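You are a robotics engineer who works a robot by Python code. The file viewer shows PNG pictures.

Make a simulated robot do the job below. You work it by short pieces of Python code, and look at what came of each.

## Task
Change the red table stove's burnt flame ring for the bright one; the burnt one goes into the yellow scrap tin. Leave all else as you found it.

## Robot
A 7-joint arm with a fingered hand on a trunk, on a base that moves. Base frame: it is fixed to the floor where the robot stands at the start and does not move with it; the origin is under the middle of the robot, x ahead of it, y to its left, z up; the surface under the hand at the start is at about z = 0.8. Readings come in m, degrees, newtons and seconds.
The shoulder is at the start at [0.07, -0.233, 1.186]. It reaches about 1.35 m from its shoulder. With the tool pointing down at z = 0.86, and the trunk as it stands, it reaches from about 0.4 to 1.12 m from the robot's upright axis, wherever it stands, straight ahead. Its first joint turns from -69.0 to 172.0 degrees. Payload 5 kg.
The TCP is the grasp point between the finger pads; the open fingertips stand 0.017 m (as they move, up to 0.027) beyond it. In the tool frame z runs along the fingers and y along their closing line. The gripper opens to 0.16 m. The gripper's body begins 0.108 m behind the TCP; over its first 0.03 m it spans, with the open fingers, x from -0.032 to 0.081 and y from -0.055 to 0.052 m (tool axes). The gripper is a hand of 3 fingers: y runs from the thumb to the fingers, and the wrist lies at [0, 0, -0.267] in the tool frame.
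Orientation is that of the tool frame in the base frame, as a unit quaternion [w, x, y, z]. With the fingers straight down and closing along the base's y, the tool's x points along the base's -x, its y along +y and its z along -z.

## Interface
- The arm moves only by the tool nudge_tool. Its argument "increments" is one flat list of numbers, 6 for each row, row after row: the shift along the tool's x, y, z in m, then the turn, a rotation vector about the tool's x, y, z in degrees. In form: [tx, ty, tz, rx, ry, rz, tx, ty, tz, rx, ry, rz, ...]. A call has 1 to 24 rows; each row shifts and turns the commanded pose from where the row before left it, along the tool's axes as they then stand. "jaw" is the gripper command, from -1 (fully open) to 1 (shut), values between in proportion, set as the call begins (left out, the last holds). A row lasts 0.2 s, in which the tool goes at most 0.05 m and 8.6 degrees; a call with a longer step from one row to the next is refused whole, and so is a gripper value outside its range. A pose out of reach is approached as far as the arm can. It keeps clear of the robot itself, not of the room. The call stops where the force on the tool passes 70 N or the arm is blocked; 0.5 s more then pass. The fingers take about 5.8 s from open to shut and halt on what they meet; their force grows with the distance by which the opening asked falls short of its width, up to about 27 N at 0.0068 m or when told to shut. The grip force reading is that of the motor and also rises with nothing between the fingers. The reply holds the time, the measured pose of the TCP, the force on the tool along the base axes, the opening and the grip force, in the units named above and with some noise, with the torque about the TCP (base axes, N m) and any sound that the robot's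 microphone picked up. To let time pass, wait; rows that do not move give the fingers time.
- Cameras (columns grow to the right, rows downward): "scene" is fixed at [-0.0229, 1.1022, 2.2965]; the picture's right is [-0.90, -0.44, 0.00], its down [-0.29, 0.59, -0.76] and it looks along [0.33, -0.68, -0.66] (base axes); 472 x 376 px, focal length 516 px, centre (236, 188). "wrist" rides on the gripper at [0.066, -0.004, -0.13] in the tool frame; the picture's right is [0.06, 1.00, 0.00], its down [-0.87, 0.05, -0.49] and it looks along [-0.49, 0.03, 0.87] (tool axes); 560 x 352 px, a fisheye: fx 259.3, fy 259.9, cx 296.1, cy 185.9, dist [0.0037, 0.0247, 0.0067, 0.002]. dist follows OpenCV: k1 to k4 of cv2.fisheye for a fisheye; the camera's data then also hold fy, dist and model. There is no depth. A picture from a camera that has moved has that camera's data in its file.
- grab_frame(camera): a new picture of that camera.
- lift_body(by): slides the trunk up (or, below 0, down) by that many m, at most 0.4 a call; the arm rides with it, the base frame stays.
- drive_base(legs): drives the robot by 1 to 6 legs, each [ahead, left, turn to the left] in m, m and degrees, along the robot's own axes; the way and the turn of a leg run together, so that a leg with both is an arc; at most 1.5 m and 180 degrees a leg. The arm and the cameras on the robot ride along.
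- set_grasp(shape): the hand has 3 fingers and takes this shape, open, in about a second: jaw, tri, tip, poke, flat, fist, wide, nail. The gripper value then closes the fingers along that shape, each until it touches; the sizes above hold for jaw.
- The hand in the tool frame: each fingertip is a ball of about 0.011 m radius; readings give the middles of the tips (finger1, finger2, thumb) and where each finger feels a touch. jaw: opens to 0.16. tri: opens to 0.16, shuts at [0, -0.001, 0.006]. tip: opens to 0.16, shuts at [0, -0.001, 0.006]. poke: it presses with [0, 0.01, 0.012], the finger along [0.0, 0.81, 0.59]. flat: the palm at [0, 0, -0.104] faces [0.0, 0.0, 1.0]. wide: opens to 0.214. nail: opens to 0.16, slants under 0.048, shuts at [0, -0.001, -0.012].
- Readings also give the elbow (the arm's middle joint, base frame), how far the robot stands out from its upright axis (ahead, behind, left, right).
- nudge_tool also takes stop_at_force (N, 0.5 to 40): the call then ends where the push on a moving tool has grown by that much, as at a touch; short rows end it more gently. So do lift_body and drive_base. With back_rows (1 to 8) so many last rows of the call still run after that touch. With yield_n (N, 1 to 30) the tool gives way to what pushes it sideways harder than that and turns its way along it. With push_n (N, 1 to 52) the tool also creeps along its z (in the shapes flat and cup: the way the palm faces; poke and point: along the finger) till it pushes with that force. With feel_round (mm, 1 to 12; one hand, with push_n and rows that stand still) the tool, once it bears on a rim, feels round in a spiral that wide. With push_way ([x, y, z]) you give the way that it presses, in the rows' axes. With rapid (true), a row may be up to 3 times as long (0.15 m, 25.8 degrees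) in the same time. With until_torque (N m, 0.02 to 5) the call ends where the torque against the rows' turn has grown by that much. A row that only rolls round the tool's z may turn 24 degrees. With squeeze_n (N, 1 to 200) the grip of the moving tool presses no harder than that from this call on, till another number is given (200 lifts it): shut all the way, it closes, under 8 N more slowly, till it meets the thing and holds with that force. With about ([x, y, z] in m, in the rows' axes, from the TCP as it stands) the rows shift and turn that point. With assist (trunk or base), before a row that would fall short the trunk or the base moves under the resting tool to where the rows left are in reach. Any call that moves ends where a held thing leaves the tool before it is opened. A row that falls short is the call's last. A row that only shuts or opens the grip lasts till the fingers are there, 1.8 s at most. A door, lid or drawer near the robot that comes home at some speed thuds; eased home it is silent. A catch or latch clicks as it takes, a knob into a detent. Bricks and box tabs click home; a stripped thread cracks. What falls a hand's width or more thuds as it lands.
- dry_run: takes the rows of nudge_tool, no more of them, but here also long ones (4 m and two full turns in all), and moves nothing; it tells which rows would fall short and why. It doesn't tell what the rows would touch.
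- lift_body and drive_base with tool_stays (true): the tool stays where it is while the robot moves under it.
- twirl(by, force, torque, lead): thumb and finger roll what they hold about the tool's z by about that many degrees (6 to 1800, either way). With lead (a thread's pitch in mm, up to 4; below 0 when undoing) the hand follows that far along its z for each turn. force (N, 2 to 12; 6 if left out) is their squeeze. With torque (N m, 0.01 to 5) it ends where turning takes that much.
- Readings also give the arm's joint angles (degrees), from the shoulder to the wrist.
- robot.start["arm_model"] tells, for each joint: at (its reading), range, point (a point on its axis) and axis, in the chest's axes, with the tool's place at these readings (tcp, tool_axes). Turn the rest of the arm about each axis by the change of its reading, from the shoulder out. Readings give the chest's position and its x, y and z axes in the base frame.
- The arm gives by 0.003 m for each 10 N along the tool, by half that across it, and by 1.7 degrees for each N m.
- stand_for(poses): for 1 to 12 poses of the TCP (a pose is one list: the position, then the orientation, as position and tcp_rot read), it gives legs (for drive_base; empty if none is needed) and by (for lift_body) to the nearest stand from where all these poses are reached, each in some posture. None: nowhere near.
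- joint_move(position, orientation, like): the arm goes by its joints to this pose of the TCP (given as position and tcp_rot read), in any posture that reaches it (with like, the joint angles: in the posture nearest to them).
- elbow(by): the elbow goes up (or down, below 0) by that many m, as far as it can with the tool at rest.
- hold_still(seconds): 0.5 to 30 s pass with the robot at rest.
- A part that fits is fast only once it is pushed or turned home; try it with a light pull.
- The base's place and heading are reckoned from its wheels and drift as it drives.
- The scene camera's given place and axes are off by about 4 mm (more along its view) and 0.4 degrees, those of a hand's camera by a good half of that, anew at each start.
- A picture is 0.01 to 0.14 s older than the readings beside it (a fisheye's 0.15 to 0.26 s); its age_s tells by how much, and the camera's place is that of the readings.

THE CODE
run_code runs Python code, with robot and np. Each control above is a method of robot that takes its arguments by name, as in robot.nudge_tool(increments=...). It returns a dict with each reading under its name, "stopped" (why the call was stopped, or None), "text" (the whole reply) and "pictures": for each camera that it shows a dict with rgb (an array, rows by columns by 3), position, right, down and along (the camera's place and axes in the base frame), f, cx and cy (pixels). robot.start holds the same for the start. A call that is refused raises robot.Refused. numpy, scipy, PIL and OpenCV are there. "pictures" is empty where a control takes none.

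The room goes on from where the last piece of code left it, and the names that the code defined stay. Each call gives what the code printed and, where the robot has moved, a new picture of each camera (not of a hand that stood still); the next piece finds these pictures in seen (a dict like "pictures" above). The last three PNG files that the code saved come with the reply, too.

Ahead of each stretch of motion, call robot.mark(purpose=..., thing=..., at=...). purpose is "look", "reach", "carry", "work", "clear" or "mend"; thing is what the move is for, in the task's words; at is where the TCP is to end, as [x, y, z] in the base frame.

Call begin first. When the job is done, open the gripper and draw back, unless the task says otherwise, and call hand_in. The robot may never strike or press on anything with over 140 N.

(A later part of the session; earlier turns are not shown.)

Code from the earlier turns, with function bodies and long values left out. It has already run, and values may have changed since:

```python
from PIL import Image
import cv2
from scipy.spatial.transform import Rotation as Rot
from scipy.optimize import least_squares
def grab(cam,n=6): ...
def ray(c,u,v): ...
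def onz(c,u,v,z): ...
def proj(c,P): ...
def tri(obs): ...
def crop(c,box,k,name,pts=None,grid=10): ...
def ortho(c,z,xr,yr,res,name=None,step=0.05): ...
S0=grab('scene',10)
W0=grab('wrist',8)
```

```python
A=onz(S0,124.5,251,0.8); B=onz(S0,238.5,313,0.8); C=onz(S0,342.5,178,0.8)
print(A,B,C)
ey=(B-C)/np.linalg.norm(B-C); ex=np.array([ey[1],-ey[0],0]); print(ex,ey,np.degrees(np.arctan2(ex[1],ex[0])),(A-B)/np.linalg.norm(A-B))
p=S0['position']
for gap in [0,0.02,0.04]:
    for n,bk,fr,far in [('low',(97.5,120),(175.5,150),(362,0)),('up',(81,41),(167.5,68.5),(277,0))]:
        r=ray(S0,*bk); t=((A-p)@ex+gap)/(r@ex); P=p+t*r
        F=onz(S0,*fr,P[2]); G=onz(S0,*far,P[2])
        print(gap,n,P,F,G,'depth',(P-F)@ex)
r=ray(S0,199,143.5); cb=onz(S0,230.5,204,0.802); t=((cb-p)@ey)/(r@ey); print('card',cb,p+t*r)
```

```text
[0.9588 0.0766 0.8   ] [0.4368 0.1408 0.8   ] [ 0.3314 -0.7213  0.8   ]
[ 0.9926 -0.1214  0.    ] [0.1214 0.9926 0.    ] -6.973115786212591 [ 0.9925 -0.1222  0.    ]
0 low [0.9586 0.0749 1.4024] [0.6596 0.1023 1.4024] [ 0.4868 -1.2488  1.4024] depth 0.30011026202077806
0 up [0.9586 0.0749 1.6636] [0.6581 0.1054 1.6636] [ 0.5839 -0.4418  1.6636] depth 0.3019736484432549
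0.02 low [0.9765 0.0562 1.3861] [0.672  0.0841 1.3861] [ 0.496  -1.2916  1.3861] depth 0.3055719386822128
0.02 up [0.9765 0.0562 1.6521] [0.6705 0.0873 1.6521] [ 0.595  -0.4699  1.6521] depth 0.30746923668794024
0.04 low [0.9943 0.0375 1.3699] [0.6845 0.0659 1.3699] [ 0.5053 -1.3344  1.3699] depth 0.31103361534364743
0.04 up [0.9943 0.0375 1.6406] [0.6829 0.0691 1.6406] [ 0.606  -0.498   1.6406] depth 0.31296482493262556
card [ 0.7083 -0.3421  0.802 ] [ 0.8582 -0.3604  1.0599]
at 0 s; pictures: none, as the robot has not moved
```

```python
AM=robot.start['arm_model']
def q2R(q): return Rot.from_quat([q[1],q[2],q[3],q[0]])
def fk(j,cp,ca):
    R=np.eye(3); t=np.zeros(3); pts=[]
    for i in range(7):
        p=np.array(AM['point'][i]); a=np.array(AM['axis'][i]); a/=np.linalg.norm(a)
        pts.append(R@p+t)
        Ri=Rot.from_rotvec(a*np.radians(j[i]-AM['at'][i])).as_matrix()
        t=t+R@(p-Ri@p); R=R@Ri
    pts.append(R@np.array(AM['tcp'])+t)
    T=R@np.array(AM['tool_axes']).T
    Cm=np.array(ca).T
    return np.array(pts)@Cm.T+np.array(cp), Cm@T
st=robot.start
pts,T=fk(st['joint angles'],st['chest position'],st['chest axes']); print(pts,T)
print(proj(S0,pts))
SF=np.array([0.6596,0.1023,0])
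def shelf_d(P,zb=1.35):
    dx=-(P-SF)@ex; dz=zb-P[...,2]
    return np.where((dx>0)&(dz>0),np.hypot(dx,dz),np.maximum(dx,dz))
def clear(pts):
    s=np.linspace(0,1,20)[:,None]
    fa=pts[3]*(1-s)+pts[4]*s
    return dict(elb=round(float(shelf_d(pts[3])-0.06),3),fore=round(float((shelf_d(fa)-0.048).min()),3),ball=round(float(shelf_d(pts[4])-0.048),3))
def Rdown(yaw=0,tilt=0):
    return Rot.from_euler('z',yaw,degrees=True)*Rot.from_euler('y',-tilt,degrees=True)*q2R([0,0,1,0])
def ik(P,R,j0,cp,ca,ez=None):
    lo=np.array(AM['range'])[:,0]; hi=np.array(AM['range'])[:,1]
    def f(j):
        pts,T=fk(j,cp,ca)
        e=list((pts[-1]-P)*1000)+list(Rot.from_matrix(T@R.as_matrix().T).as_rotvec()*300)
        if ez is not None: e.append((pts[3][2]-ez)*50)
        return np.r_[e,(j-j0)*0.01]
    r=least_squares(f,np.clip(j0,lo+.1,hi-.1),bounds=(lo,hi)); return r.x,np.linalg.norm(r.fun[:6])
j0=np.array(st['joint angles'])
for dz in [0,-0.1,-0.2]:
  cp=np.array(st['chest position'])+[0,0,dz]
  for z in [0.86,0.94]:
    for ez in [1.1,1.25,1.3,1.4,1.5]:
        j,e=ik(np.array([0.76,-0.165,z]),Rdown(-7),j0,cp,st['chest axes'],ez)
        pts,T=fk(j,cp,st['chest axes']); print(dz,z,ez,j.round(0),round(e,1),pts[3].round(2),pts[4].round(2),clear(pts))
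R0=q2R(st['tcp_rot']); d=R0.inv().apply(np.array([0.76,-0.165,0.94])-st['position'])
print(robot.dry_run(increments=[*d,0,0,7]))
```

```text
[[ 0.0705 -0.1443  1.1865]
 [ 0.0705 -0.2322  1.1864]
 [ 0.057  -0.3768  1.2719]
 [ 0.0629 -0.7175  1.4715]
 [ 0.4607 -0.595   1.3815]
 [ 0.4806 -0.6314  1.2969]
 [ 0.4807 -0.6317  1.2419]
 [ 0.4806 -0.6327  1.0302]] [[-1.     -0.0002 -0.0001]
 [-0.0002  1.     -0.0048]
 [ 0.0001 -0.0048 -1.    ]]
[[385.0555 212.9445]
 [391.6811 195.9879]
 [411.1676 151.5646]
 [442.5079  52.5551]
 [319.7913  67.1348]
 [315.66    81.8667]
 [314.258   94.2573]
 [309.3579 138.1123]]
0 0.86 1.1 [-66. 147.  59. 106. -66.  14.  77.] 9.1 [ 0.52 -0.51  1.37] [ 0.73 -0.17  1.22] {'elb': -0.001, 'fore': -0.021, 'ball': 0.082}
0 0.86 1.25 [-66. 147.  59. 106. -66.  14.  77.] 9.1 [ 0.52 -0.51  1.37] [ 0.73 -0.17  1.22] {'elb': -0.001, 'fore': -0.021, 'ball': 0.082}
0 0.86 1.3 [-66. 147.  59. 106. -66.  14.  77.] 9.1 [ 0.52 -0.51  1.37] [ 0.73 -0.17  1.22] {'elb': -0.001, 'fore': -0.021, 'ball': 0.082}
0 0.86 1.4 [-66. 147.  59. 106. -66.  14.  77.] 9.1 [ 0.52 -0.51  1.37] [ 0.73 -0.17  1.22] {'elb': -0.001, 'fore': -0.021, 'ball': 0.082}
0 0.86 1.5 [-66. 147.  59. 106. -66.  14.  77.] 9.1 [ 0.52 -0.51  1.37] [ 0.73 -0.17  1.22] {'elb': -0.001, 'fore': -0.021, 'ball': 0.082}
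0 0.94 1.1 [-66. 146.  68. 104. -78.  17.  75.] 0.2 [ 0.52 -0.52  1.37] [ 0.73 -0.15  1.3 ] {'elb': 0.003, 'fore': -0.042, 'ball': 0.005}
0 0.94 1.25 [-66. 146.  68. 104. -78.  17.  75.] 0.1 [ 0.52 -0.52  1.37] [ 0.73 -0.15  1.3 ] {'elb': 0.003, 'fore': -0.042, 'ball': 0.005}
0 0.94 1.3 [-66. 146.  68. 104. -78.  17.  75.] 0.1 [ 0.52 -0.52  1.37] [ 0.73 -0.15  1.3 ] {'elb': 0.003, 'fore': -0.042, 'ball': 0.005}
0 0.94 1.4 [-64. 147.  65. 104. -75.  19.  76.] 0.1 [ 0.52 -0.51  1.39] [ 0.73 -0.15  1.3 ] {'elb': 0.008, 'fore': -0.048, 'ball': 0.006}
0 0.94 1.5 [-63. 147.  64. 104. -74.  19.  76.] 0.9 [ 0.52 -0.51  1.39] [ 0.73 -0.16  1.3 ] {'elb': 0.009, 'fore': -0.049, 'ball': 0.006}
-0.1 0.86 1.1 [-66. 146.  71. 103. -80.  18.  74.] 0.1 [ 0.52 -0.52  1.27] [ 0.73 -0.15  1.22] {'elb': 0.041, 'fore': 0.046, 'ball': 0.086}
-0.1 0.86 1.25 [-66. 146.  71. 103. -80.  18.  74.] 0.0 [ 0.52 -0.52  1.27] [ 0.73 -0.15  1.22] {'elb': 0.041, 'fore': 0.046, 'ball': 0.086}
-0.1 0.86 1.3 [-63. 147.  66. 104. -76.  20.  75.] 0.0 [ 0.51 -0.51  1.3 ] [ 0.73 -0.15  1.22] {'elb': 0.029, 'fore': 0.03, 'ball': 0.087}
-0.1 0.86 1.4 [-62. 147.  65. 104. -76.  20.  75.] 0.8 [ 0.51 -0.51  1.3 ] [ 0.73 -0.15  1.22] {'elb': 0.028, 'fore': 0.029, 'ball': 0.087}
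-0.1 0.86 1.5 [-62. 147.  65. 104. -75.  20.  76.] 1.6 [ 0.51 -0.51  1.3 ] [ 0.73 -0.15  1.22] {'elb': 0.028, 'fore': 0.027, 'ball': 0.087}
-0.1 0.94 1.1 [-60. 147.  72. 101. -84.  24.  72.] 0.8 [ 0.5  -0.51  1.32] [ 0.73 -0.15  1.29] {'elb': 0.029, 'fore': -0.004, 'ball': 0.009}
-0.1 0.94 1.25 [-60. 147.  72. 101. -84.  24.  72.] 0.3 [ 0.5  -0.51  1.32] [ 0.73 -0.15  1.29] {'elb': 0.029, 'fore': -0.005, 'ball': 0.009}
-0.1 0.94 1.3 [-60. 147.  72. 101. -84.  24.  72.] 0.1 [ 0.5  -0.51  1.32] [ 0.73 -0.15  1.29] {'elb': 0.029, 'fore': -0.005, 'ball': 0.009}
-0.1 0.94 1.4 [-59. 147.  70. 102. -82.  25.  73.] 0.7 [ 0.5  -0.51  1.33] [ 0.72 -0.15  1.29] {'elb': 0.03, 'fore': -0.01, 'ball': 0.01}
-0.1 0.94 1.5 [-58. 147.  69. 102. -81.  25.  73.] 1.6 [ 0.5  -0.51  1.33] [ 0.72 -0.15  1.29] {'elb': 0.031, 'fore': -0.011, 'ball': 0.01}
-0.2 0.86 1.1 [-58. 147.  71. 101. -84.  26.  72.] 1.4 [ 0.49 -0.51  1.23] [ 0.72 -0.15  1.21] {'elb': 0.087, 'fore': 0.079, 'ball': 0.091}
-0.2 0.86 1.25 [-58. 147.  71. 101. -84.  26.  72.] 1.3 [ 0.49 -0.51  1.23] [ 0.72 -0.15  1.21] {'elb': 0.087, 'fore': 0.078, 'ball': 0.09}
-0.2 0.86 1.3 [-58. 147.  71. 101. -84.  26.  72.] 1.3 [ 0.49 -0.51  1.23] [ 0.72 -0.15  1.21] {'elb': 0.087, 'fore': 0.078, 'ball': 0.09}
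-0.2 0.86 1.4 [-58. 147.  71. 101. -84.  26.  72.] 1.7 [ 0.49 -0.51  1.24] [ 0.72 -0.15  1.21] {'elb': 0.086, 'fore': 0.077, 'ball': 0.09}
-0.2 0.86 1.5 [-57. 147.  70. 101. -83.  26.  72.] 2.6 [ 0.49 -0.51  1.24] [ 0.72 -0.15  1.21] {'elb': 0.085, 'fore': 0.076, 'ball': 0.091}
-0.2 0.94 1.1 [-51. 147.  69.  99. -84.  31.  70.] 14.5 [ 0.46 -0.51  1.28] [ 0.7  -0.16  1.28] {'elb': 0.08, 'fore': 0.018, 'ball': 0.019}
-0.2 0.94 1.25 [-51. 147.  69.  99. -84.  32.  70.] 14.5 [ 0.46 -0.51  1.28] [ 0.7  -0.16  1.28] {'elb': 0.08, 'fore': 0.018, 'ball': 0.018}
-0.2 0.94 1.3 [-51. 147.  69.  99. -84.  32.  70.] 14.5 [ 0.46 -0.51  1.28] [ 0.7  -0.16  1.28] {'elb': 0.08, 'fore': 0.018, 'ball': 0.018}
-0.2 0.94 1.4 [-51. 147.  69.  99. -84.  32.  70.] 14.5 [ 0.46 -0.51  1.28] [ 0.7  -0.16  1.28] {'elb': 0.08, 'fore': 0.018, 'ball': 0.018}
-0.2 0.94 1.5 [-51. 147.  69.  99. -84.  32.  70.] 14.5 [ 0.46 -0.51  1.28] [ 0.7  -0.16  1.28] {'elb': 0.08, 'fore': 0.018, 'ball': 0.018}
{'stopped': None, 'text': 'every row is in reach\nfingertips at the last pose, as now bent (base frame): [[0.755, -0.074, 0.934], [0.784, -0.078, 0.934], [0.747, -0.257, 0.936]]', 'every row is in reach': '', 'fingertips at the last pose, as now bent (base frame)': [[0.755, -0.074, 0.934], [0.784, -0.078, 0.934], [0.747, -0.257, 0.936]], 'pictures': {}}
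at 0 s; pictures: scene, wrist
```

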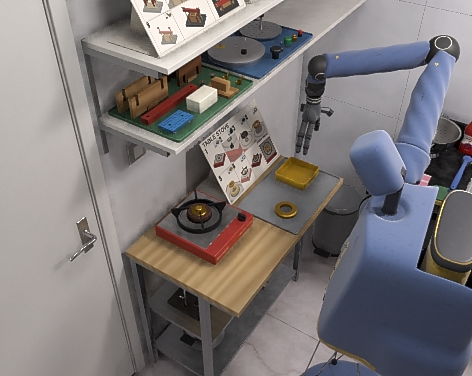

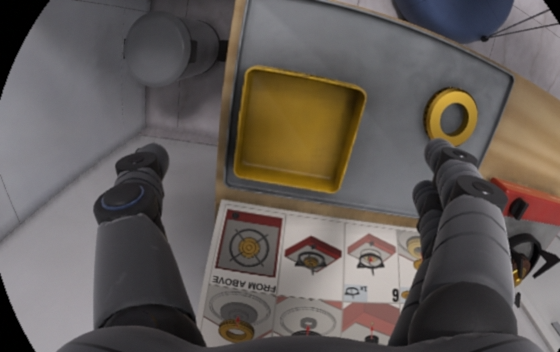

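```python
jB=np.array([115,35,-112,104,-78,17,75.])
ca=st['chest axes']
keys=[('stove',[0.76,-0.165,0.86],-7,0),('stove up',[0.76,-0.165,0.93],-7,0),('stove up t',[0.76,-0.165,0.95],-7,20),('park',[0.51,-0.03,0.81],-7,0),('park up',[0.51,-0.03,0.92],-7,0),('tin',[0.522,-0.64,0.82],-7,0),('tin up',[0.522,-0.64,0.92],-7,0),('ring',[0.478,-0.404,0.82],-7,0),('look',[0.52,-0.40,0.93],-7,15)]
for dz in [0,-0.06,-0.12]:
    cp=np.array(st['chest position'])+[0,0,dz]
    for n,P,yw,tl in keys:
        j,e=ik(np.array(P),Rdown(yw,tl),jB,cp,ca,1.15)
        pts,T=fk(j,cp,ca); print(dz,n,j.round(0),round(e,1),pts[3].round(2),pts[4].round(2),clear(pts))
def Rq(R): q=R.as_quat(); return [q[3],q[0],q[1],q[2]]
print(robot.stand_for(poses=[[*P,*Rq(Rdown(yw,tl))] for n,P,yw,tl in keys])['text'])
for n,P,yw,tl in keys:
    d=R0.inv().apply(np.array(P)-st['position']); rv=(R0.inv()*Rdown(yw,tl)).as_rotvec(degrees=True)
    print(n,robot.dry_run(increments=[*d,*rv])['text'])
```

```text
0 stove [ 100.   36. -100.  103.  -84.    7.   73.] 0.4 [ 0.54 -0.53  1.26] [ 0.75 -0.16  1.22] {'elb': 0.039, 'fore': 0.05, 'ball': 0.082}
0 stove up [ 107.   35. -103.  103.  -84.   13.   74.] 0.7 [ 0.53 -0.53  1.32] [ 0.74 -0.16  1.29] {'elb': -0.001, 'fore': -0.01, 'ball': 0.014}
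0 stove up t [107.  39. -98. 117. -84.  -8.  84.] 0.7 [ 0.51 -0.56  1.31] [ 0.65 -0.15  1.29] {'elb': 0.016, 'fore': 0.004, 'ball': 0.01}
0 park [ 94.  26. -97. 132. -84.  -1. 113.] 0.3 [ 0.59 -0.45  1.22] [ 0.51 -0.03  1.17] {'elb': 0.075, 'fore': 0.087, 'ball': 0.174}
0 park up [104.  27. -92. 134. -84.  12. 114.] 0.7 [ 0.57 -0.45  1.31] [ 0.49 -0.04  1.28] {'elb': -0.019, 'fore': -0.007, 'ball': 0.118}
0 tin [ 142.   85. -147.  114.  -84.    1.   34.] 10.8 [ 0.14 -0.79  1.22] [ 0.53 -0.64  1.17] {'elb': 0.372, 'fore': 0.132, 'ball': 0.132}
0 tin up [ 146.   78. -147.  112.  -84.    9.   36.] 63.7 [ 0.17 -0.78  1.28] [ 0.56 -0.61  1.25] {'elb': 0.325, 'fore': 0.054, 'ball': 0.054}
0 ring [ 106.   74. -109.  138.  -84.   -0.   70.] 0.3 [ 0.25 -0.76  1.22] [ 0.48 -0.4   1.18] {'elb': 0.264, 'fore': 0.159, 'ball': 0.159}
0 look [ 127.   75. -116.  143.  -84.   -1.   74.] 0.7 [ 0.23 -0.76  1.28] [ 0.43 -0.39  1.28] {'elb': 0.272, 'fore': 0.136, 'ball': 0.136}
-0.06 stove [ 106.   35. -103.  103.  -84.   12.   74.] 0.4 [ 0.53 -0.53  1.25] [ 0.74 -0.16  1.22] {'elb': 0.048, 'fore': 0.057, 'ball': 0.083}
-0.06 stove up [ 114.   34. -106.  102.  -84.   19.   73.] 0.6 [ 0.52 -0.52  1.31] [ 0.73 -0.15  1.29] {'elb': 0.015, 'fore': -0.002, 'ball': 0.016}
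-0.06 stove up t [ 113.   38. -100.  116.  -84.   -2.   84.] 0.7 [ 0.5  -0.55  1.3 ] [ 0.64 -0.15  1.29] {'elb': 0.033, 'fore': 0.01, 'ball': 0.012}
-0.06 park [100.  26. -94. 133. -84.   6. 114.] 0.2 [ 0.58 -0.45  1.21] [ 0.5  -0.03  1.17] {'elb': 0.08, 'fore': 0.092, 'ball': 0.181}
-0.06 park up [110.  27. -90. 133. -84.  19. 114.] 0.6 [ 0.55 -0.46  1.3 ] [ 0.48 -0.04  1.28] {'elb': -0.002, 'fore': 0.01, 'ball': 0.129}
-0.06 tin [ 144.   81. -147.  113.  -84.    6.   35.] 43.4 [ 0.16 -0.78  1.2 ] [ 0.55 -0.62  1.16] {'elb': 0.358, 'fore': 0.145, 'ball': 0.145}
-0.06 tin up [ 150.   75. -147.  111.  -84.   13.   37.] 91.5 [ 0.18 -0.77  1.25] [ 0.57 -0.6   1.24] {'elb': 0.322, 'fore': 0.064, 'ball': 0.064}
-0.06 ring [ 124.   73. -121.  139.  -84.    7.   71.] 0.3 [ 0.24 -0.76  1.22] [ 0.47 -0.4   1.18] {'elb': 0.275, 'fore': 0.166, 'ball': 0.166}
-0.06 look [ 142.   72. -124.  143.  -84.    7.   74.] 0.6 [ 0.21 -0.76  1.27] [ 0.42 -0.38  1.27] {'elb': 0.29, 'fore': 0.149, 'ball': 0.149}
-0.12 stove [ 113.   35. -105.  103.  -84.   18.   73.] 0.4 [ 0.52 -0.52  1.25] [ 0.73 -0.15  1.22] {'elb': 0.062, 'fore': 0.065, 'ball': 0.086}
-0.12 stove up [ 121.   33. -109.  101.  -84.   25.   72.] 0.6 [ 0.5  -0.51  1.31] [ 0.72 -0.15  1.28] {'elb': 0.037, 'fore': 0.007, 'ball': 0.02}
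-0.12 stove up t [ 120.   38. -102.  115.  -84.    4.   83.] 0.6 [ 0.48 -0.55  1.29] [ 0.63 -0.15  1.29] {'elb': 0.056, 'fore': 0.016, 'ball': 0.016}
-0.12 park [105.  27. -92. 134. -84.  13. 114.] 0.2 [ 0.57 -0.45  1.2 ] [ 0.49 -0.04  1.17] {'elb': 0.089, 'fore': 0.101, 'ball': 0.189}
-0.12 park up [116.  28. -89. 132. -84.  26. 112.] 0.6 [ 0.53 -0.46  1.29] [ 0.47 -0.04  1.27] {'elb': 0.022, 'fore': 0.034, 'ball': 0.14}
-0.12 tin [ 147.   77. -147.  112.  -84.   11.   37.] 73.3 [ 0.18 -0.78  1.17] [ 0.57 -0.61  1.14] {'elb': 0.355, 'fore': 0.157, 'ball': 0.157}
-0.12 tin up [ 154.   72. -147.  111.  -84.   17.   39.] 115.8 [ 0.18 -0.76  1.23] [ 0.57 -0.58  1.23] {'elb': 0.327, 'fore': 0.07, 'ball': 0.07}
-0.12 ring [ 138.   71. -129.  139.  -84.   15.   71.] 0.2 [ 0.23 -0.75  1.21] [ 0.46 -0.39  1.18] {'elb': 0.292, 'fore': 0.176, 'ball': 0.176}
-0.12 look [ 154.   69. -129.  141.  -84.   15.   73.] 0.5 [ 0.19 -0.75  1.26] [ 0.41 -0.38  1.27] {'elb': 0.313, 'fore': 0.161, 'ball': 0.161}
legs: []
by: 0.0
stove would fall short: row 1 (row 1: joint 1, 2 at its end (1 is at the shoulder); short by 0.013 m and 0.0 degrees; another posture of the arm reaches the last pose; with assist the robot looks for a place from which the rows are in reach)
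fingertips at the last pose, as now bent (base frame): [[0.755, -0.074, 0.854], [0.784, -0.078, 0.854], [0.747, -0.257, 0.857]]
stove up every row is in reach
fingertips at the last pose, as now bent (base frame): [[0.755, -0.074, 0.924], [0.784, -0.078, 0.924], [0.747, -0.257, 0.927]]
stove up t every row is in reach
fingertips at the last pose, as now bent (base frame): [[0.758, -0.074, 0.94], [0.786, -0.078, 0.95], [0.749, -0.257, 0.947]]
park would fall short: row 1 (row 1: joint 1, 2 at its end (1 is at the shoulder); short by 0.093 m and 2.0 degrees; another posture of the arm reaches the last pose; with assist the robot looks for a place from which the rows are in reach)
fingertips at the last pose, as now bent (base frame): [[0.505, 0.061, 0.804], [0.534, 0.057, 0.804], [0.497, -0.122, 0.806]]
park up would fall short: row 1 (row 1: joint 1, 2 at its end (1 is at the shoulder); short by 0.06 m and 1.0 degrees; another posture of the arm reaches the last pose; with assist the robot looks for a place from which the rows are in reach)
fingertips at the last pose, as now bent (base frame): [[0.505, 0.061, 0.914], [0.534, 0.057, 0.914], [0.497, -0.122, 0.916]]
tin every row is in reach
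fingertips at the last pose, as now bent (base frame): [[0.517, -0.549, 0.815], [0.546, -0.553, 0.815], [0.509, -0.732, 0.818]]
tin up every row is in reach
fingertips at the last pose, as now bent (base frame): [[0.517, -0.549, 0.915], [0.546, -0.553, 0.915], [0.509, -0.732, 0.918]]
ring every row is in reach
fingertips at the last pose, as now bent (base frame): [[0.473, -0.313, 0.815], [0.502, -0.317, 0.815], [0.465, -0.496, 0.817]]
look every row is in reach
fingertips at the last pose, as now bent (base frame): [[0.517, -0.309, 0.921], [0.546, -0.313, 0.929], [0.509, -0.492, 0.927]]
at 0 s; pictures: scene, wrist
```

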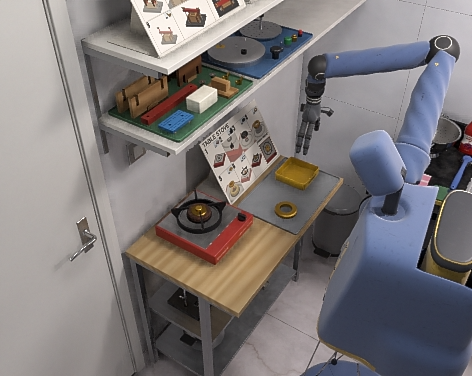

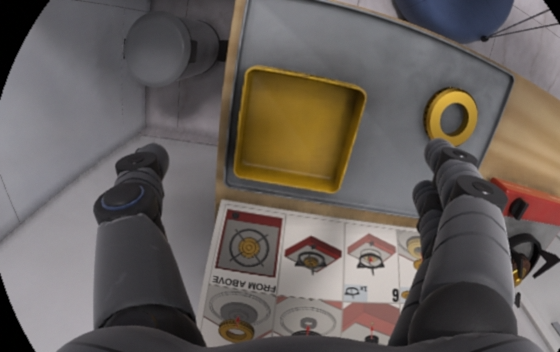

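```python
ortho(W0,0.0,(-0.8,1.1),(-1.2,1.5),0.0025,'a.png',step=0.2)
crop(S0,(260,180,472,376),6,'b.png',grid=20)
crop(W0,(380,0,560,120),7,'c.png',grid=20)
keys=[('stove',[0.76,-0.165,0.86],-7,0),('stove up',[0.76,-0.165,0.93],-7,0),('park up',[0.51,-0.05,0.92],-7,0),('park',[0.51,-0.05,0.81],-7,0),('ring',[0.478,-0.404,0.82],-7,0),('tin',[0.522,-0.64,0.82],-7,0),('tin up',[0.522,-0.64,0.92],-7,0)]
for bx,by,bh,dz in [(0.03,0.3,0,-0.06),(0.04,0.45,0,-0.06),(0.0,0.25,20,-0.06),(0,0,35,-0.06),(-0.1,0.3,10,-0.06)]:
    Rb=Rot.from_euler('z',bh,degrees=True)
    cp=np.array(st['chest position'])+[bx,by,dz]; ca2=Rb.apply(np.array(ca))
    print('base',bx,by,bh,dz)
    for n,P,yw,tl in keys:
        j,e=ik(np.array(P),Rdown(yw,tl),j0,cp,ca2,P[2]+0.40)
        pts,T=fk(j,cp,ca2); print('  ',n,j.round(0),round(e,1),pts[3].round(2),pts[4].round(2),clear(pts))
```

```text
base 0.03 0.3 0 -0.06
   stove [-62. 122.  62. 102. -83.  13.  48.] 0.0 [ 0.4  -0.39  1.26] [ 0.75 -0.15  1.22] {'elb': 0.159, 'fore': 0.067, 'ball': 0.083}
   stove up [-50. 125.  52. 102. -81.  20.  48.] 0.0 [ 0.38 -0.37  1.33] [ 0.74 -0.14  1.29] {'elb': 0.156, 'fore': 0.001, 'ball': 0.017}
   park up [-41. 116.  55. 141. -81.  21.  80.] 0.0 [ 0.3  -0.42  1.32] [ 0.48 -0.04  1.27] {'elb': 0.238, 'fore': 0.132, 'ball': 0.132}
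   park [-66. 113.  68. 141. -83.   6.  80.] 0.0 [ 0.33 -0.44  1.22] [ 0.5  -0.05  1.17] {'elb': 0.231, 'fore': 0.18, 'ball': 0.18}
   ring [ 39. 103. -42. 116. -84.   8.  26.] 0.0 [ 0.06 -0.49  1.22] [ 0.47 -0.39  1.18] {'elb': 0.479, 'fore': 0.163, 'ball': 0.163}
   tin [  8. 100. -17.  79. -83.  12.  -5.] 0.0 [ 0.12 -0.49  1.22] [ 0.53 -0.62  1.18] {'elb': 0.418, 'fore': 0.129, 'ball': 0.129}
   tin up [  2. 111. -15.  80. -81.  23.  -5.] 0.0 [ 0.13 -0.46  1.32] [ 0.53 -0.6   1.27] {'elb': 0.397, 'fore': 0.04, 'ball': 0.04}
base 0.04 0.45 0 -0.06
   stove [-55. 116.  52.  93. -83.  14.  32.] 0.0 [ 0.35 -0.27  1.26] [ 0.75 -0.14  1.22] {'elb': 0.219, 'fore': 0.07, 'ball': 0.084}
   stove up [-43. 121.  39.  93. -81.  22.  32.] 0.0 [ 0.34 -0.25  1.33] [ 0.75 -0.13  1.28] {'elb': 0.215, 'fore': 0.004, 'ball': 0.018}
   park up [ -6. 110.  14. 134. -82.  20.  56.] 0.0 [ 0.17 -0.31  1.32] [ 0.49 -0.03  1.28] {'elb': 0.38, 'fore': 0.125, 'ball': 0.125}
   park [-28. 100.  28. 134. -84.   6.  56.] 0.0 [ 0.19 -0.33  1.21] [ 0.5  -0.04  1.17] {'elb': 0.374, 'fore': 0.179, 'ball': 0.179}
   ring [ 42. 104. -48.  98. -84.   9.   6.] 0.0 [ 0.06 -0.33  1.22] [ 0.48 -0.39  1.18] {'elb': 0.499, 'fore': 0.16, 'ball': 0.16}
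   tin [-38. 104.  16.  48. -81.  24. -27.] 0.0 [ 0.23 -0.32  1.22] [ 0.54 -0.61  1.17] {'elb': 0.336, 'fore': 0.131, 'ball': 0.131}
   tin up [-27. 116. -11.  51. -73.  42. -22.] 0.0 [ 0.25 -0.29  1.32] [ 0.55 -0.58  1.26] {'elb': 0.3, 'fore': 0.048, 'ball': 0.048}
base 0.0 0.25 20 -0.06
   stove [-23. 105.  21. 109. -83.  12.  53.] 0.0 [ 0.42 -0.42  1.26] [ 0.75 -0.15  1.22] {'elb': 0.139, 'fore': 0.066, 'ball': 0.083}
   stove up [-14. 112.  13. 109. -82.  20.  52.] 0.0 [ 0.4  -0.4   1.33] [ 0.74 -0.14  1.29] {'elb': 0.135, 'fore': 0.0, 'ball': 0.017}
   park up [  8. 112.   2. 144. -78.  24.  82.] 17.6 [ 0.33 -0.43  1.34] [ 0.5  -0.05  1.28] {'elb': 0.206, 'fore': 0.112, 'ball': 0.112}
   park [ -4. 101.   3. 144. -80.   8.  82.] 18.7 [ 0.37 -0.45  1.23] [ 0.52 -0.05  1.17] {'elb': 0.185, 'fore': 0.167, 'ball': 0.167}
   ring [ 72. 124. -76. 122. -84.   8.  27.] 0.0 [ 0.06 -0.49  1.22] [ 0.47 -0.39  1.18] {'elb': 0.476, 'fore': 0.163, 'ball': 0.163}
   tin [ 68. 118. -78.  86. -83.  11.  -4.] 0.0 [ 0.12 -0.5   1.22] [ 0.53 -0.62  1.18] {'elb': 0.421, 'fore': 0.129, 'ball': 0.129}
   tin up [ 49. 123. -64.  86. -81.  22.  -3.] 0.0 [ 0.13 -0.47  1.32] [ 0.53 -0.61  1.27] {'elb': 0.401, 'fore': 0.04, 'ball': 0.04}
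base 0 0 35 -0.06
   stove [-20. 105.  21. 121. -83.  12.  79.] 0.0 [ 0.57 -0.55  1.26] [ 0.74 -0.16  1.22] {'elb': 0.03, 'fore': 0.042, 'ball': 0.083}
   stove up [-10. 111.  14. 121. -82.  20.  79.] 0.0 [ 0.55 -0.54  1.33] [ 0.73 -0.16  1.29] {'elb': -0.019, 'fore': -0.018, 'ball': 0.017}
   park up [-25. 120.  37. 144. -71.  28. 116.] 49.5 [ 0.59 -0.45  1.39] [ 0.54 -0.04  1.28] {'elb': -0.055, 'fore': -0.043, 'ball': 0.077}
   park [-50. 115.  48. 144. -74.  11. 116.] 50.4 [ 0.65 -0.44  1.27] [ 0.57 -0.03  1.16] {'elb': 0.016, 'fore': 0.028, 'ball': 0.153}
   ring [ 72. 131. -75. 144. -80.  10.  57.] 17.3 [ 0.18 -0.7   1.24] [ 0.49 -0.41  1.18] {'elb': 0.331, 'fore': 0.156, 'ball': 0.156}
   tin [ 77. 139. -83. 118. -84.   8.  23.] 0.0 [ 0.1  -0.7   1.22] [ 0.52 -0.63  1.18] {'elb': 0.415, 'fore': 0.13, 'ball': 0.13}
   tin up [ 64. 142. -71. 118. -82.  19.  23.] 0.0 [ 0.09 -0.67  1.32] [ 0.51 -0.61  1.28] {'elb': 0.408, 'fore': 0.046, 'ball': 0.046}
base -0.1 0.3 10 -0.06
   stove [-60. 120.  55.  86. -82.  15.  40.] 0.0 [ 0.37 -0.33  1.26] [ 0.75 -0.14  1.22] {'elb': 0.195, 'fore': 0.069, 'ball': 0.084}
   stove up [-49. 125.  43.  86. -81.  23.  40.] 0.0 [ 0.36 -0.31  1.33] [ 0.74 -0.13  1.28] {'elb': 0.193, 'fore': 0.004, 'ball': 0.018}
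   park up [-31. 113.  40. 129. -82.  19.  71.] 0.0 [ 0.25 -0.39  1.32] [ 0.48 -0.04  1.28] {'elb': 0.291, 'fore': 0.128, 'ball': 0.128}
   park [-59. 107.  59. 129. -84.   6.  71.] 0.0 [ 0.28 -0.4   1.21] [ 0.5  -0.05  1.17] {'elb': 0.288, 'fore': 0.18, 'ball': 0.18}
   ring [ 41. 103. -46. 105. -84.   9.  24.] 0.0 [ 0.06 -0.47  1.22] [ 0.47 -0.39  1.18] {'elb': 0.484, 'fore': 0.163, 'ball': 0.163}
   tin [  3. 101. -16.  66. -83.  15.  -8.] 0.0 [ 0.14 -0.46  1.22] [ 0.53 -0.62  1.18] {'elb': 0.41, 'fore': 0.13, 'ball': 0.13}
   tin up [ -3. 112. -18.  66. -79.  28.  -7.] 0.0 [ 0.15 -0.43  1.32] [ 0.53 -0.6   1.27] {'elb': 0.387, 'fore': 0.042, 'ball': 0.042}
at 0 s; pictures: a.png, b.png, c.png
```

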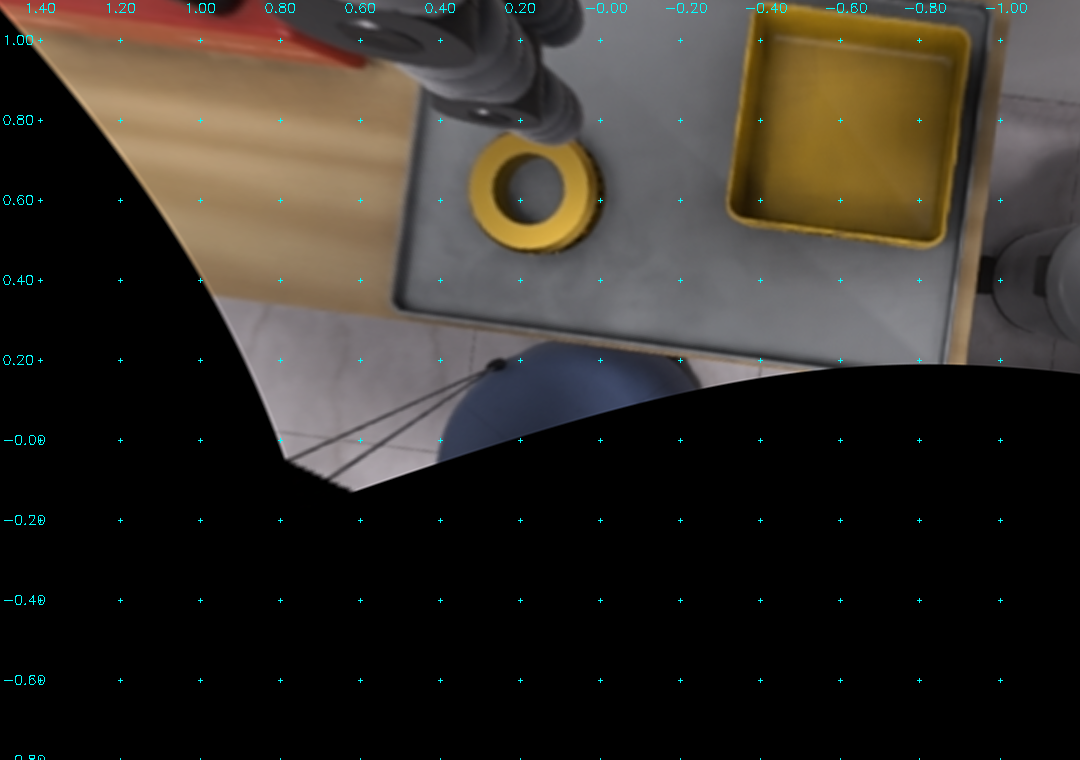

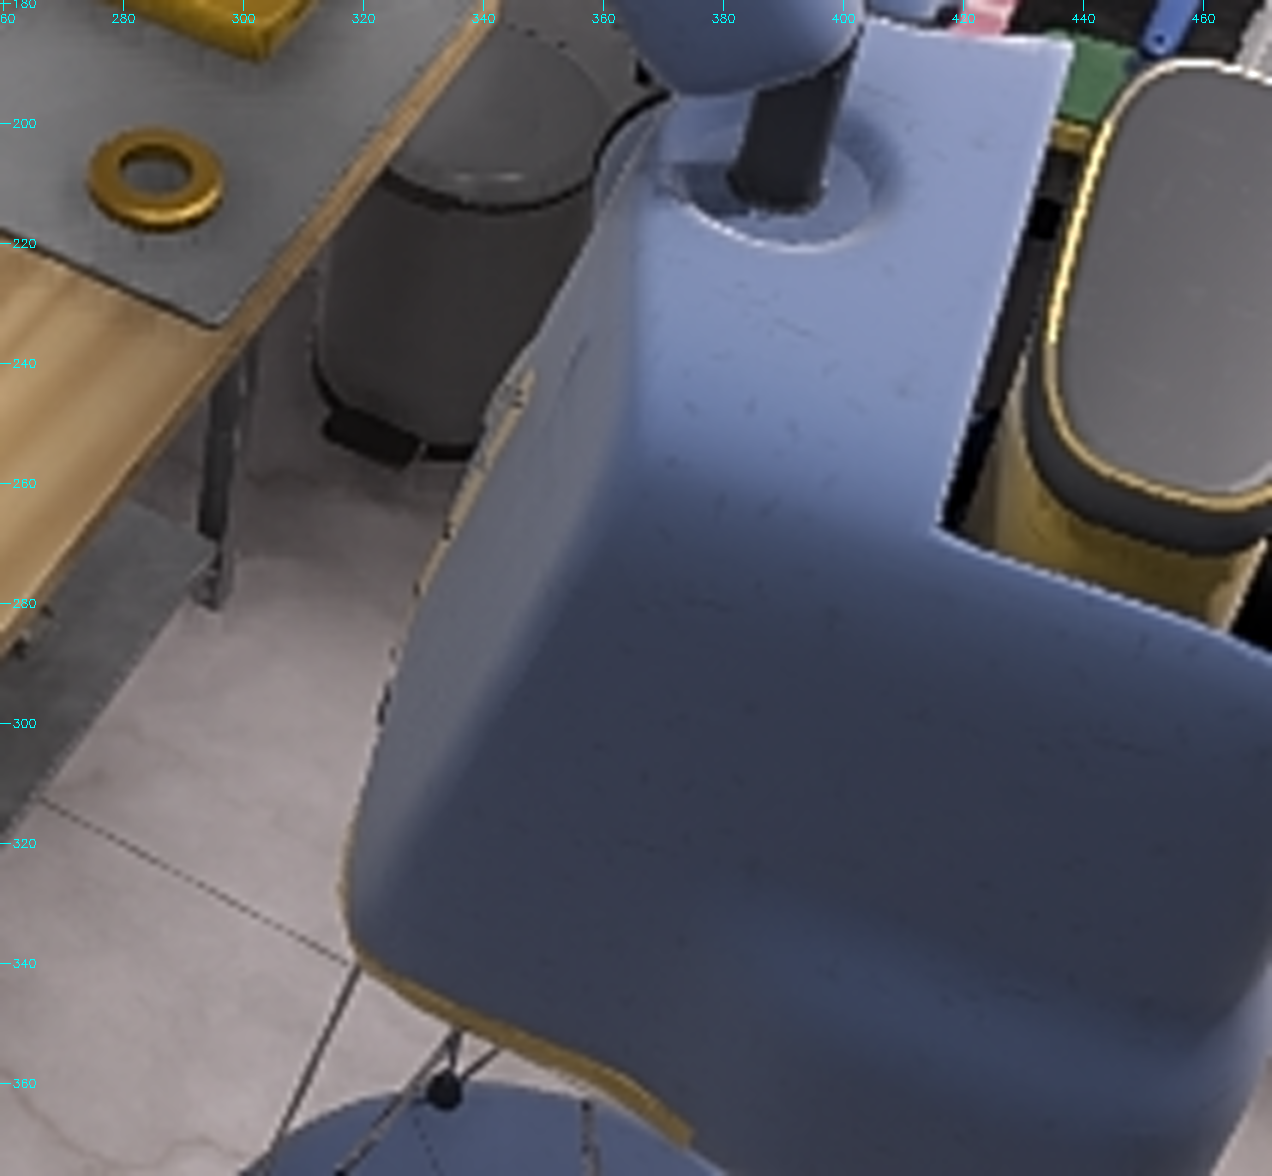

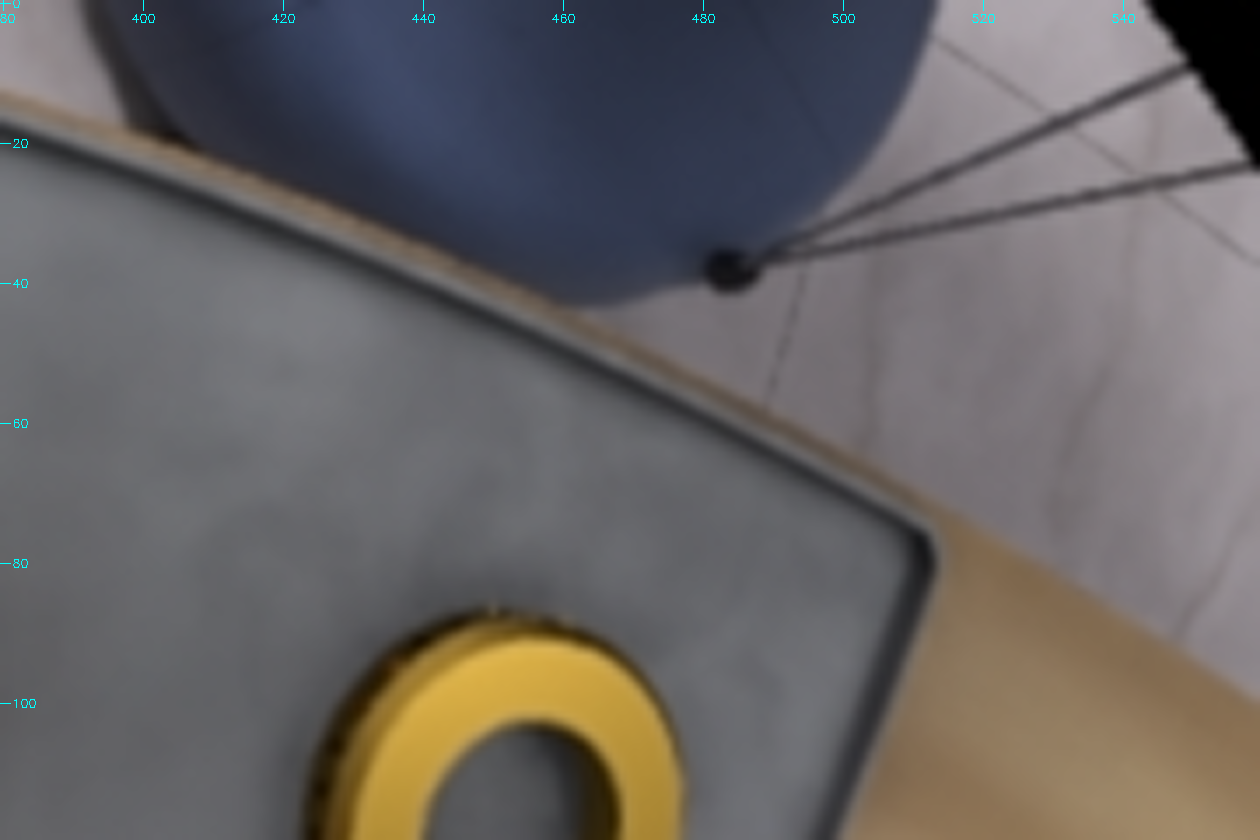

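```python
print(tri([(S0,333.2,361),(W0,483.8,38)]))
for s in [(335,352),(342,354.5),(316,375),(357,363),(358,375)]:
    for e in [(549,9),(558,23)]:
        best=None
        for t in np.linspace(0,3,301):
            w=np.array([483.8,38])*(1-t)+np.array(e)*t
            P,r=tri([(S0,*s),(W0,*w)]); er=np.abs(r).sum()
            if best is None or er<best[0]: best=(round(er,1),round(t,2),P)
        print(s,e,best)
crop(S0,(295,335,385,376),14,'a.png')
```

```text
(array([ 0.1899, -0.0624,  0.3946]), [array([-18.8,  -4. ]), array([  0.9, -23.5])])
(335, 352) (549, 9) (np.float64(0.1), np.float64(1.69), array([0.1003, 0.0569, 0.6719]))
(335, 352) (558, 23) (np.float64(0.1), np.float64(2.86), array([0.0872, 0.1676, 0.8438]))
(342, 354.5) (549, 9) (np.float64(0.1), np.float64(2.02), array([0.073 , 0.0789, 0.7082]))
(342, 354.5) (558, 23) (np.float64(8.1), np.float64(3.0), array([0.0712, 0.1785, 0.8575]))
(316, 375) (549, 9) (np.float64(0.1), np.float64(0.88), array([0.1475, 0.0714, 0.5021]))
(316, 375) (558, 23) (np.float64(0.1), np.float64(1.51), array([0.1351, 0.1469, 0.6335]))
(357, 363) (549, 9) (np.float64(0.1), np.float64(2.72), array([0.0163, 0.1292, 0.7733]))
(357, 363) (558, 23) (np.float64(31.2), np.float64(3.0), array([0.0419, 0.1934, 0.8537]))
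(358, 375) (549, 9) (np.float64(0.1), np.float64(2.7), array([0.0021, 0.1583, 0.7564]))
(358, 375) (558, 23) (np.float64(31.2), np.float64(3.0), array([0.0288, 0.224 , 0.8427]))
at 0 s; pictures: a.png
```

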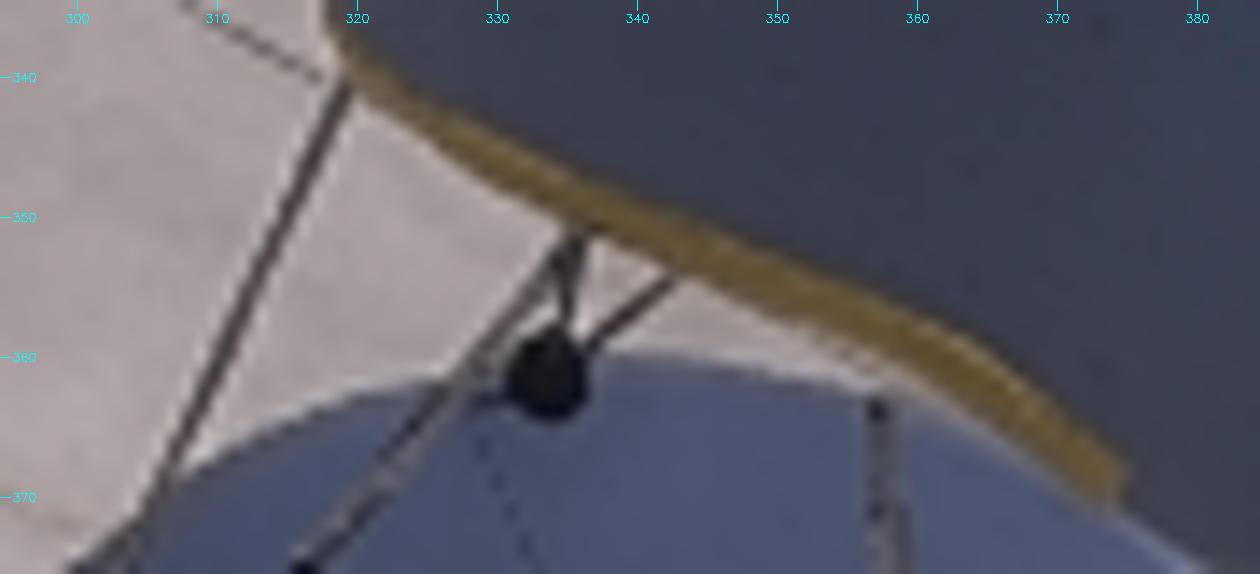

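```python
robot.mark(purpose="reach",thing="pan support of the red table stove",at=[0.523,-0.219,1.024])
r=robot.drive_base(legs=[[0.02,0.21,0]]); print(r['text'])
W1=grab('wrist',8); S1=grab('scene',4); r1=r
Image.fromarray(W1['rgb']).rotate(180).resize((1680,1056),Image.BICUBIC).save('a.png')
```

```text
clock: 2.2
position: [0.506, -0.4243, 1.0241]
tcp_rot: [-0.001, -0.003, 1.0, 0.001]
wrist_force: [-0.1, 0.6, 0.4]
moment: [0.02, -0.02, -0.02]
opening: 0.1601
grip_force: 0.0
shape: jaw
fingertips: [[0.0147, 0.0903, 0.0052], [-0.0147, 0.09, 0.0058], [-0.0006, -0.0917, 0.0047]]
joint angles: [9.0, 120.8, -10.1, 120.4, -73.9, 25.9, 28.9]
elbow: [0.0853, -0.5047, 1.4684]
trunk travel left (down, up): [-0.576, 0.364]
robot x, y, heading: [0.0206, 0.2117, 0.3]
stands out: [0.54, 0.28, 0.28, 0.825]
chest position: [0.0236, 0.2066, 1.1857]
chest axes: [[1.0, 0.0047, -0.0018], [-0.0047, 1.0, 0.006], [0.0018, -0.006, 1.0]]
at 2 s; pictures: scene, wrist, a.png
```

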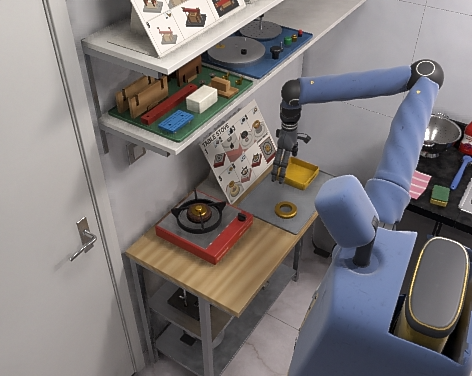

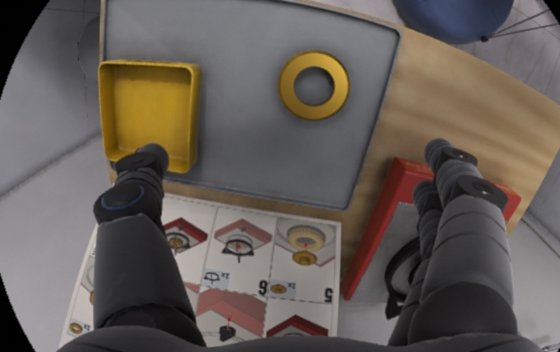

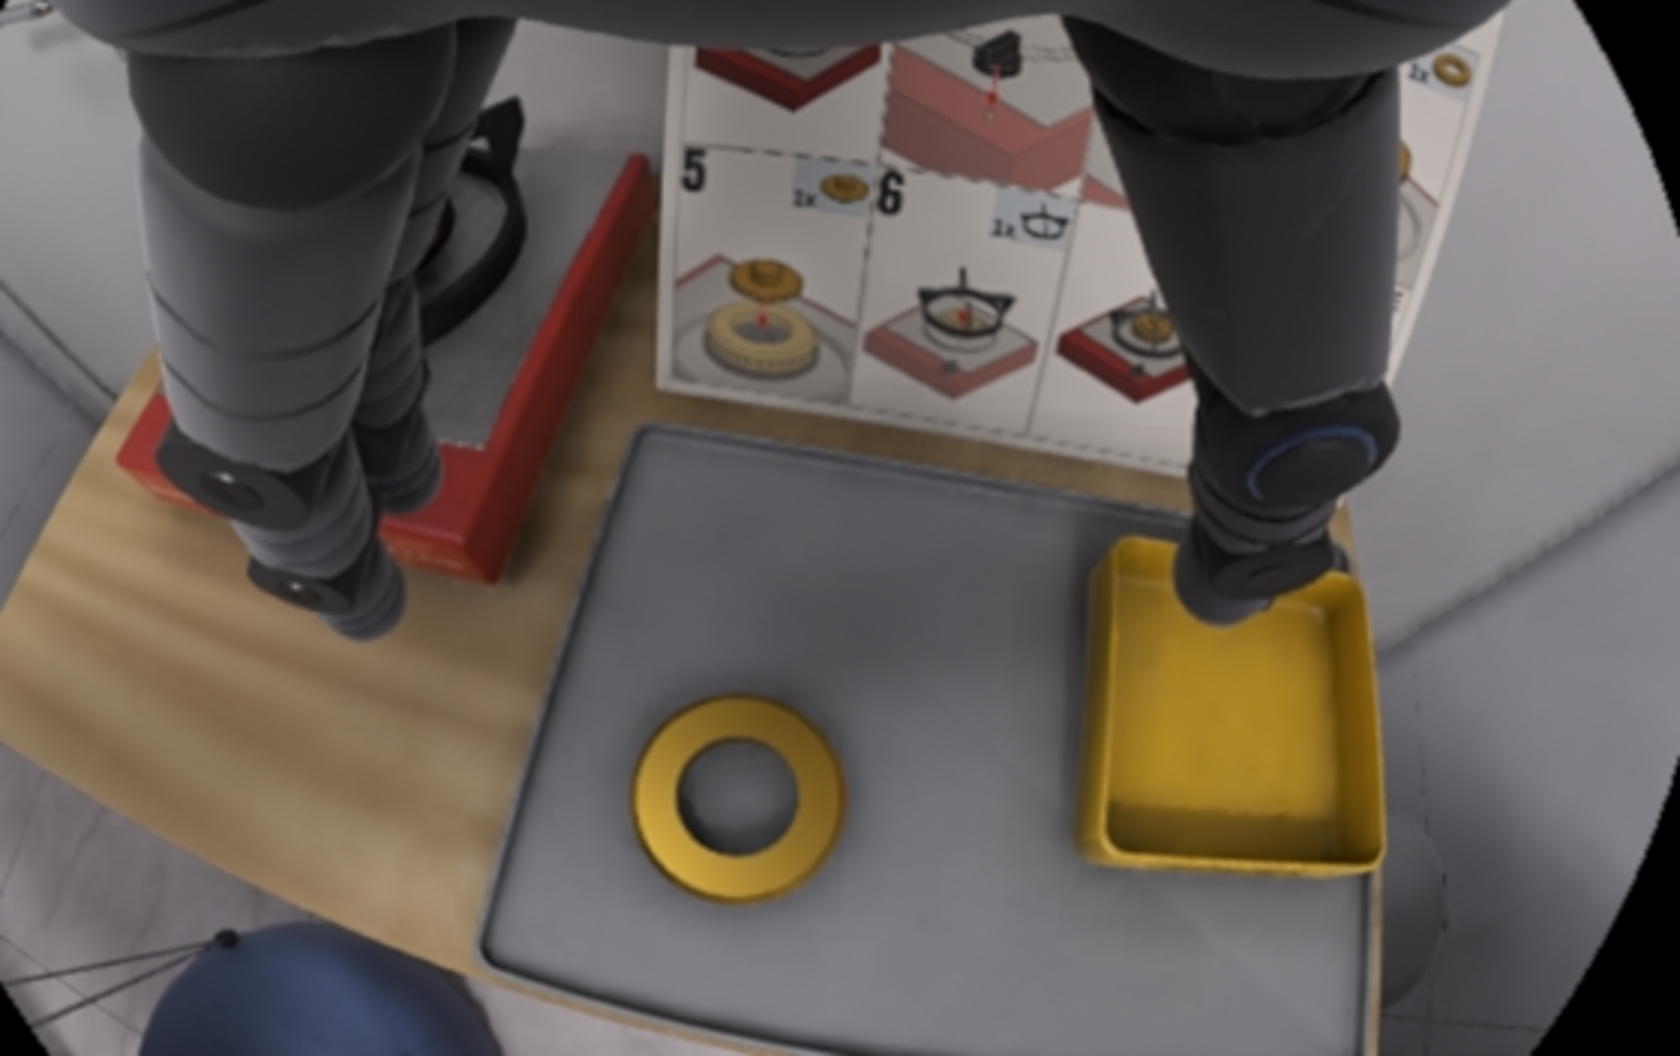

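```python
r=robot.drive_base(legs=[[0.02,0.22,0]]); print(r['text'])
W2=grab('wrist',8); S2=grab('scene',4); r2=r
crop(W2,(230,160,450,352),6,'a.png')
im=W1['rgb'][205:305,190:350][::-1,::-1]
Image.fromarray(im).resize((1440,900),Image.BICUBIC).save('b.png')
```

```text
clock: 4.3
position: [0.526, -0.1986, 1.025]
tcp_rot: [-0.001, -0.004, 1.0, -0.001]
wrist_force: [-0.3, 0.3, 0.1]
moment: [0.02, -0.01, 0.0]
opening: 0.1601
grip_force: 0.0
shape: jaw
fingertips: [[0.0147, 0.0903, 0.0052], [-0.0147, 0.09, 0.0058], [-0.0006, -0.0917, 0.0047]]
joint angles: [9.0, 120.9, -10.0, 120.4, -74.0, 25.9, 29.0]
elbow: [0.1062, -0.2792, 1.473]
trunk travel left (down, up): [-0.576, 0.364]
robot x, y, heading: [0.0389, 0.4406, 0.5]
stands out: [0.54, 0.28, 0.28, 0.824]
chest position: [0.0411, 0.4329, 1.1858]
chest axes: [[1.0, 0.0073, -0.0019], [-0.0073, 1.0, 0.0052], [0.0019, -0.0052, 1.0]]
at 4 s; pictures: scene, wrist, a.png, b.png
```

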